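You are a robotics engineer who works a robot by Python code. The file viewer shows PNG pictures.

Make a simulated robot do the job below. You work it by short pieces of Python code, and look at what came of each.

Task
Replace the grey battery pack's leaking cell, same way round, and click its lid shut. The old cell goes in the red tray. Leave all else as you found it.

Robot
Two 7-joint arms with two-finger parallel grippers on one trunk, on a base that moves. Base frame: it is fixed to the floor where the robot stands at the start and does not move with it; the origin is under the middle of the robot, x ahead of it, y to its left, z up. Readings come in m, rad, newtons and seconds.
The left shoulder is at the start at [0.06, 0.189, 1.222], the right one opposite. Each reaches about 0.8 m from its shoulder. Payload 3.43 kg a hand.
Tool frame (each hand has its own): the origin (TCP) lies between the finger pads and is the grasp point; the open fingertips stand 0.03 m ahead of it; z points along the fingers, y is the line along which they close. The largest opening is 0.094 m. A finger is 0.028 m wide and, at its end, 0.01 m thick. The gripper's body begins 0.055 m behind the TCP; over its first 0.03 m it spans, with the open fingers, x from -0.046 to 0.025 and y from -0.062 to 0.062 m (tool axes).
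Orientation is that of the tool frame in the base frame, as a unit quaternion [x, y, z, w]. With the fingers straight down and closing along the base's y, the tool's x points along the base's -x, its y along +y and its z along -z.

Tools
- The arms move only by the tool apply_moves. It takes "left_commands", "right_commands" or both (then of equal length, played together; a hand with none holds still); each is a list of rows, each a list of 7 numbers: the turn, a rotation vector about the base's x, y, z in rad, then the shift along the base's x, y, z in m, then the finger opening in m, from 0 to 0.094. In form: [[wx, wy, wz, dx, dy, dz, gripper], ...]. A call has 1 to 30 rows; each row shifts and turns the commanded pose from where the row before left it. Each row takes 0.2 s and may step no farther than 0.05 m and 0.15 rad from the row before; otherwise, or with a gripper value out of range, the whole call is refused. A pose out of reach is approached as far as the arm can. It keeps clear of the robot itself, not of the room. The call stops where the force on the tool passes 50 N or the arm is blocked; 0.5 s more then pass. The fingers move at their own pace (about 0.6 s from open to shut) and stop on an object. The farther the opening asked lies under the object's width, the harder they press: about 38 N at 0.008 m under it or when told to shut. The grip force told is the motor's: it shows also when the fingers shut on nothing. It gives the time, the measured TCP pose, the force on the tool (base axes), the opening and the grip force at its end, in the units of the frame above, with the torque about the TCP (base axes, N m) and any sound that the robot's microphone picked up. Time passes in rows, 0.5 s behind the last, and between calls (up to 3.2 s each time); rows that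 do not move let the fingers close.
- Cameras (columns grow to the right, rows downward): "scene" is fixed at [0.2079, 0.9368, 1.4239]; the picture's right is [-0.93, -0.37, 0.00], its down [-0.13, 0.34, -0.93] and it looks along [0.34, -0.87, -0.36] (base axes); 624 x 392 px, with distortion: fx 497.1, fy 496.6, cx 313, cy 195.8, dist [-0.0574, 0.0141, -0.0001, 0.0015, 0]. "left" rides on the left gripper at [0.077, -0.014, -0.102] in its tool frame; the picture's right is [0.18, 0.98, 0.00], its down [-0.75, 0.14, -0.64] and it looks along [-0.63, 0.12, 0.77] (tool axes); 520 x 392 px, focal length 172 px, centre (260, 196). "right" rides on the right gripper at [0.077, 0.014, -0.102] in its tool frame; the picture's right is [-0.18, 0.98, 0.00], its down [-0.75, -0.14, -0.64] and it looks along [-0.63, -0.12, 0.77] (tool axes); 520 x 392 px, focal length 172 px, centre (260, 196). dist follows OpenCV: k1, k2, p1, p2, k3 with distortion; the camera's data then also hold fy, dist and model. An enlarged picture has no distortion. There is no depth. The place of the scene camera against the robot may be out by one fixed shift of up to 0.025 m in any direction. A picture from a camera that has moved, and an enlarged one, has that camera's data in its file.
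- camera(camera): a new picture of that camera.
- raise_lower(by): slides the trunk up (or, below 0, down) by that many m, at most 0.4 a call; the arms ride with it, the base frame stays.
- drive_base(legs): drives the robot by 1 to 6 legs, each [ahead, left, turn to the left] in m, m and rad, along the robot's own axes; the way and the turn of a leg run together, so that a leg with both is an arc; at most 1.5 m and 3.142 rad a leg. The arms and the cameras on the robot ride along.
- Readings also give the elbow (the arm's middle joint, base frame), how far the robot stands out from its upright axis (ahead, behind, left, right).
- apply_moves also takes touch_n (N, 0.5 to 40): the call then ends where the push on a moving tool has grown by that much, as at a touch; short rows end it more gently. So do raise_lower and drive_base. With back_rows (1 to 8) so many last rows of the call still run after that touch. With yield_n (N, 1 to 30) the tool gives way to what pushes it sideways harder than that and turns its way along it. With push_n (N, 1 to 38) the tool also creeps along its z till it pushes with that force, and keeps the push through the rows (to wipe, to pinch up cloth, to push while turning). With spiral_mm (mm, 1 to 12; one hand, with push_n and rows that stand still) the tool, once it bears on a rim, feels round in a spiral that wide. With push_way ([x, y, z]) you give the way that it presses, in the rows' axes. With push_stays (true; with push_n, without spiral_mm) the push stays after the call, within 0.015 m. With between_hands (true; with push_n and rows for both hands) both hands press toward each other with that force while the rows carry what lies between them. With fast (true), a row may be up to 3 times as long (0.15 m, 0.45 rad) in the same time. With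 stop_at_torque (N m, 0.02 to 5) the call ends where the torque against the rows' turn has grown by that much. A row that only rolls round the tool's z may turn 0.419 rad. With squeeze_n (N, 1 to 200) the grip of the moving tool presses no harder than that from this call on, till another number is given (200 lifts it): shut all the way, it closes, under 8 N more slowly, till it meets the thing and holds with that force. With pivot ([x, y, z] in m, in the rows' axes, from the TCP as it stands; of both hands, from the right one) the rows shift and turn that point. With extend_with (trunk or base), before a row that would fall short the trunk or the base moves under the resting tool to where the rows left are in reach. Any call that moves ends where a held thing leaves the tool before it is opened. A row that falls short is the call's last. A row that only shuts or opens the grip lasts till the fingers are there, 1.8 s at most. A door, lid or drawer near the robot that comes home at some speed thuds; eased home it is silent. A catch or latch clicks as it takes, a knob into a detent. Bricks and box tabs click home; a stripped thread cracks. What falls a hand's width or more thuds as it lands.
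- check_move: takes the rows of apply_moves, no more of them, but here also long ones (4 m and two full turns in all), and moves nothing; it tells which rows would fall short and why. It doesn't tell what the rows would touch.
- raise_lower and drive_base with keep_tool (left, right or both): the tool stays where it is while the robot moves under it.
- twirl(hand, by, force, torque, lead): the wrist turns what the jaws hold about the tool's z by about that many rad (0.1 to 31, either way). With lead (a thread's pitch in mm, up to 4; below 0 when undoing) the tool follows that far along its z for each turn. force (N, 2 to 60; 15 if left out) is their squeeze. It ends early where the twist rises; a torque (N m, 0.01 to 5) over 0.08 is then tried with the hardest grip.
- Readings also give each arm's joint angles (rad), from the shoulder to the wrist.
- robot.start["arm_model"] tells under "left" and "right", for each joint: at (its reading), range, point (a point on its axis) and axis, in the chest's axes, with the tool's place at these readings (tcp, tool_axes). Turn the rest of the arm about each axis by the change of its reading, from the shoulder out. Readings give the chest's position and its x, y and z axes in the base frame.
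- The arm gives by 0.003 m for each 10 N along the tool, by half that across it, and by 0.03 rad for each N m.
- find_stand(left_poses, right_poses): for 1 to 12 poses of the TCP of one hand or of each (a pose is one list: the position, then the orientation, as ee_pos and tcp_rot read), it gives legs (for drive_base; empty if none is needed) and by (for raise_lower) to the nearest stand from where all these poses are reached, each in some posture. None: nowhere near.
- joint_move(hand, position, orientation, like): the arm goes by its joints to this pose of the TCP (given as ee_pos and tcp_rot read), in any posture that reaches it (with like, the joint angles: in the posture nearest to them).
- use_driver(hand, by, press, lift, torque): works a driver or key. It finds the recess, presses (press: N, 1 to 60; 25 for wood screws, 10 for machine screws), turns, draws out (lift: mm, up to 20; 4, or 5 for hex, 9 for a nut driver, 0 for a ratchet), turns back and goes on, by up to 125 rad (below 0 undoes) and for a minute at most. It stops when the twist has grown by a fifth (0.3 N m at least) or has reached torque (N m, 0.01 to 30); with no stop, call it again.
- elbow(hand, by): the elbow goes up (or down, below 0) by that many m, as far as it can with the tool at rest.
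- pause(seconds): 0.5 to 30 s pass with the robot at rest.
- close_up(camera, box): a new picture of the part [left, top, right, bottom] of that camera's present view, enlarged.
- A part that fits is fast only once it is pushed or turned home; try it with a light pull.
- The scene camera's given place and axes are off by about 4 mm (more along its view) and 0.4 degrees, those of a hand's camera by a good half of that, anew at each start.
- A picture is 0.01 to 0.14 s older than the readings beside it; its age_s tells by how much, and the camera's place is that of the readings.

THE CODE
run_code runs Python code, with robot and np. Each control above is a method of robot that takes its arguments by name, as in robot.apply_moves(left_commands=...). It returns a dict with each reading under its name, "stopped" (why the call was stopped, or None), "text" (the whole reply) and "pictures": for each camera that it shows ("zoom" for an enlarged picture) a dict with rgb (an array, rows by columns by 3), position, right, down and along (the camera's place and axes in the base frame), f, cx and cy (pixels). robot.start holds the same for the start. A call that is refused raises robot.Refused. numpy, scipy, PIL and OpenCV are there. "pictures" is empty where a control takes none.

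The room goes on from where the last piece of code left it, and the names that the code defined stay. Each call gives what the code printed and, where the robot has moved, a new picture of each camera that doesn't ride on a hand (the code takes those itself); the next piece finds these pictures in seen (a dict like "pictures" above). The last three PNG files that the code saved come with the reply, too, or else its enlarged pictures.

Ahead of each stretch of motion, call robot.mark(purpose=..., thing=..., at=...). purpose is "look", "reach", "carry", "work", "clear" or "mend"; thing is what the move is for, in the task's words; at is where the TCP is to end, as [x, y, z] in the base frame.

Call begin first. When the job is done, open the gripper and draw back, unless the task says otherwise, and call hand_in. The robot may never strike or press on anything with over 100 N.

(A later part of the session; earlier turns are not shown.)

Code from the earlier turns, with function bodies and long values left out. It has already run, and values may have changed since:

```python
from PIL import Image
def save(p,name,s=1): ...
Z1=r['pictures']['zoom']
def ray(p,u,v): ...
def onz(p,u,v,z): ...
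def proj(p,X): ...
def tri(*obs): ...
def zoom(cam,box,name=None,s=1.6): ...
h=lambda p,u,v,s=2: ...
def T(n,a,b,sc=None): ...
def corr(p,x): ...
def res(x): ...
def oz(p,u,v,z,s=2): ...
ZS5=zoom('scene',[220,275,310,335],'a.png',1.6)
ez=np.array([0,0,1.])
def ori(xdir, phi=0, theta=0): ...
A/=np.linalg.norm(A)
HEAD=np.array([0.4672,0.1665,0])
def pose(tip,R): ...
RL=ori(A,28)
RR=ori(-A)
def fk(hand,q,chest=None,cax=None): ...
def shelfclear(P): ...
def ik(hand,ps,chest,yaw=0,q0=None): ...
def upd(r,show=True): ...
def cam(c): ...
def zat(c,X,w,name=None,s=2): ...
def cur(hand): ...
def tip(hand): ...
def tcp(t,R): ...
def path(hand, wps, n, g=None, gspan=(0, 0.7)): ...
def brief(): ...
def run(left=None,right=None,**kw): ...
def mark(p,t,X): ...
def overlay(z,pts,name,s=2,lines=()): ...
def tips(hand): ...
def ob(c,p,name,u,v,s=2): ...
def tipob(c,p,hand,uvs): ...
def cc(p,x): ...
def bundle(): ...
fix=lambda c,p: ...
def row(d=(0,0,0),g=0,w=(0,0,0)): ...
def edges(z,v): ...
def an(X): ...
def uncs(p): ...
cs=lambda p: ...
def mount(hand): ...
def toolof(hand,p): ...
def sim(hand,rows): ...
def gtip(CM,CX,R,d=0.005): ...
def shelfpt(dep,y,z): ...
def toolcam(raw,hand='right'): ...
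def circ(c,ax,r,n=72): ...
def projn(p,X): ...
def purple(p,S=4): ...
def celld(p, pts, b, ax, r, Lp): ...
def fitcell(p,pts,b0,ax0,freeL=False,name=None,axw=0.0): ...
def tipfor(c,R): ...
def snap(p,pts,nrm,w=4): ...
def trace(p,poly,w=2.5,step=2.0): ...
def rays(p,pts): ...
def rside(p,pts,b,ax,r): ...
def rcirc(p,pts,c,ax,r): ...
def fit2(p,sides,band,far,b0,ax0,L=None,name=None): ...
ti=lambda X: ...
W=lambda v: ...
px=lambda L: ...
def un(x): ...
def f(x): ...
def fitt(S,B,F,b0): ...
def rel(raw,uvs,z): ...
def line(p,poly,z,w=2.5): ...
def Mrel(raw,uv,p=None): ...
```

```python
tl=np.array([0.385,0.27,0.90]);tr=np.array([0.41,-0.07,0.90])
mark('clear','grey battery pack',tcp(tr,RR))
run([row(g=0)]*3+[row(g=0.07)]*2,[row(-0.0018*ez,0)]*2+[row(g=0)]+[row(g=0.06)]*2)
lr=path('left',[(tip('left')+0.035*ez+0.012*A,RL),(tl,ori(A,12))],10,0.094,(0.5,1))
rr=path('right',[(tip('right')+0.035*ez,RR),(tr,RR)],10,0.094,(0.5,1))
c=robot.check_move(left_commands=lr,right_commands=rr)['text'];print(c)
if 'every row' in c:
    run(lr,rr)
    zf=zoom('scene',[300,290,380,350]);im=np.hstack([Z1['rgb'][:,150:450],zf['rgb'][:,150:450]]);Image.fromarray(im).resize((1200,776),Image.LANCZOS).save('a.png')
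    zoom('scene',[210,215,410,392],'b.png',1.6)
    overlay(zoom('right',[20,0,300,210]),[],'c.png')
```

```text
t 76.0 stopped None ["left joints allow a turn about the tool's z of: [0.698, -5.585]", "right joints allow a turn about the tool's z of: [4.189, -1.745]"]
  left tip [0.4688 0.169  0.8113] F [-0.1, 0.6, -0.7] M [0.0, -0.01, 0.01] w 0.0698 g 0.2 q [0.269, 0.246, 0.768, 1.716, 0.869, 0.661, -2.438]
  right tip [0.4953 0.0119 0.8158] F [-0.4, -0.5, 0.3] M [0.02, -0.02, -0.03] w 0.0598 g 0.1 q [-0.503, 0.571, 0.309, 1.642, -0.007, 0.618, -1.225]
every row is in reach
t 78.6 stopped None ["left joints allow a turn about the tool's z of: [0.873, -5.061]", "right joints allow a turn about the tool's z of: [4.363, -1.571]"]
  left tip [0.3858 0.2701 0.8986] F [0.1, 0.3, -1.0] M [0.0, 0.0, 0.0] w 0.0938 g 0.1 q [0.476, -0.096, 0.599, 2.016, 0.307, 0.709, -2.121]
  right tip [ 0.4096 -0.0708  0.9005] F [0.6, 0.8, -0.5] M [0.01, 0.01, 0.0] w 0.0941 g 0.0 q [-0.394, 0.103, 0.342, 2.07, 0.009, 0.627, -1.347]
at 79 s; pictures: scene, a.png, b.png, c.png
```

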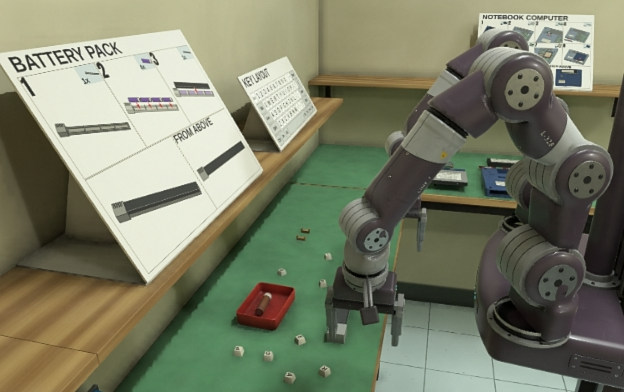

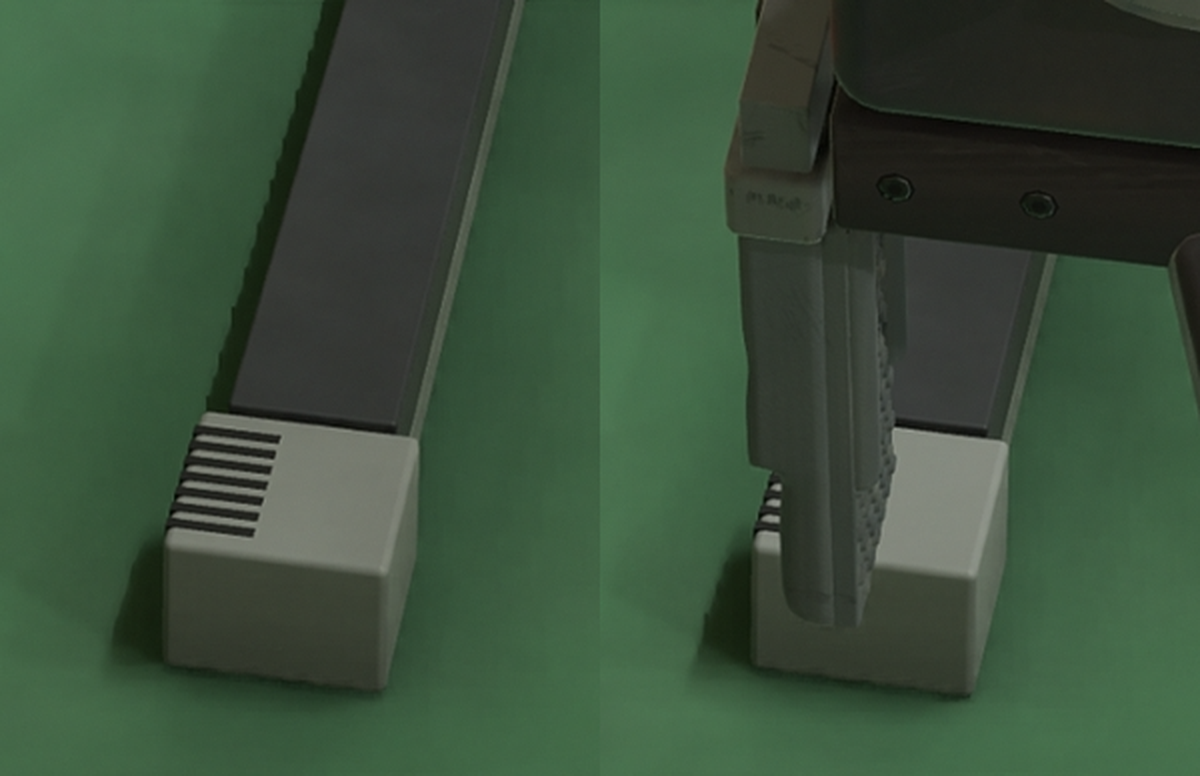

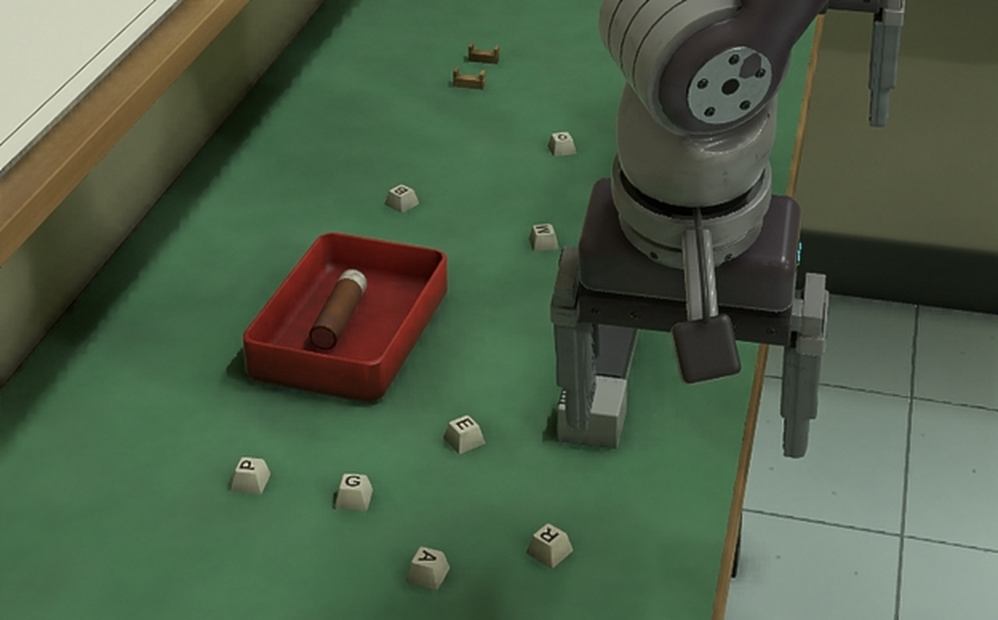

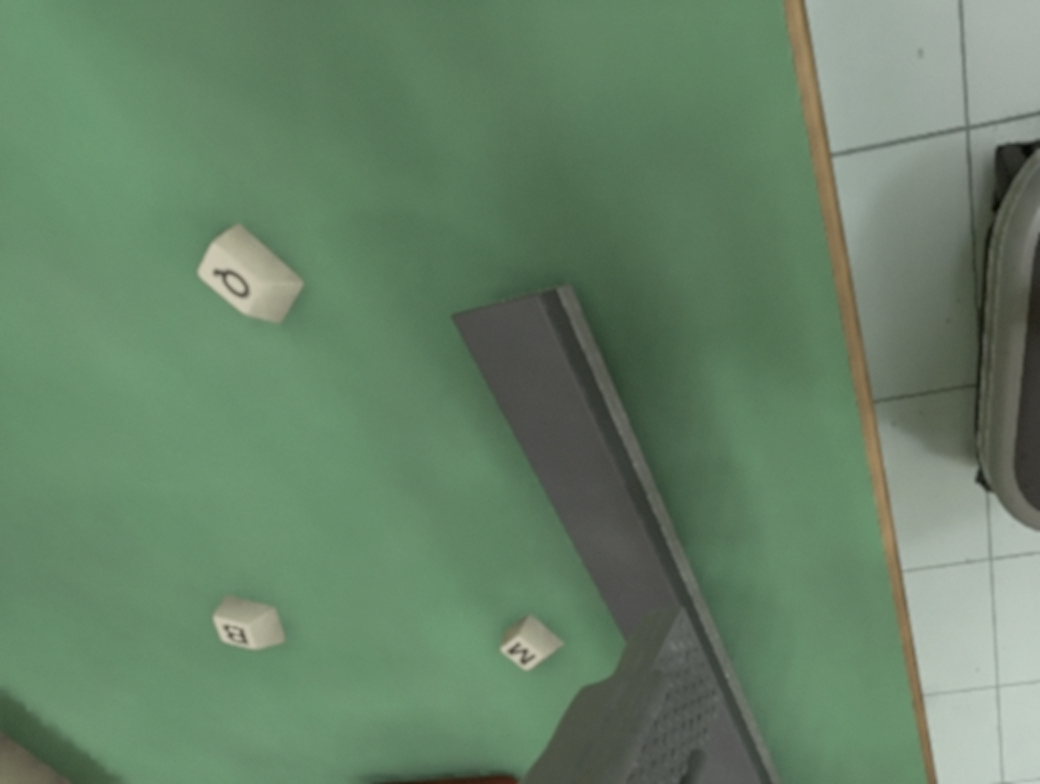

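```python
overlay(zoom('right',[130,65,217,130]),[],'a.png')
overlay(zat('left',HEAD-0.06*A+0.81*ez,110),[],'b.png')
zt=zoom('scene',[220,275,310,335])
def cen(z):
    m=(z['rgb'][...,0].astype(int)>z['rgb'][...,1].astype(int)+10);ys,xs=np.nonzero(m[:370]);return np.percentile(xs,[0.2,99.8]).mean(),np.percentile(ys,[0.2,99.8]).mean()
print(onz(cs(zt),*cen(zt),0.815)-onz(cs(ZS5),*cen(ZS5),0.815))
```

```text
[-0.003   0.0001  0.    ]
at 79 s; pictures: a.png, b.png
```

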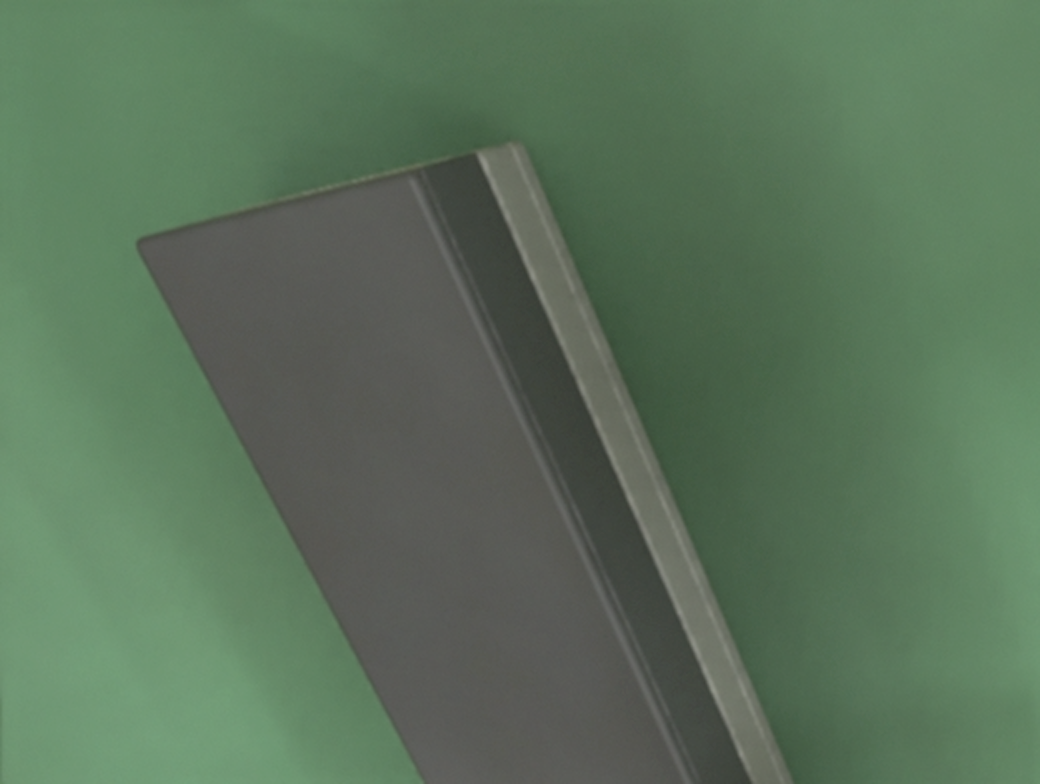

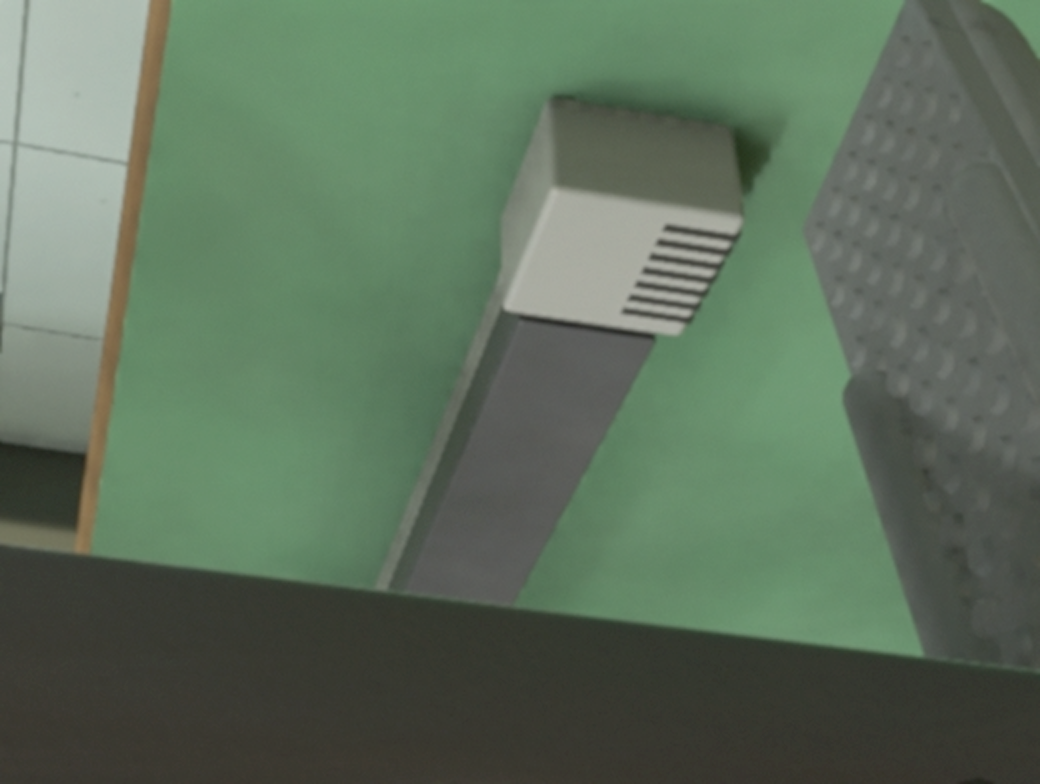

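Request:
hand_in()

```text
Handed in.
```

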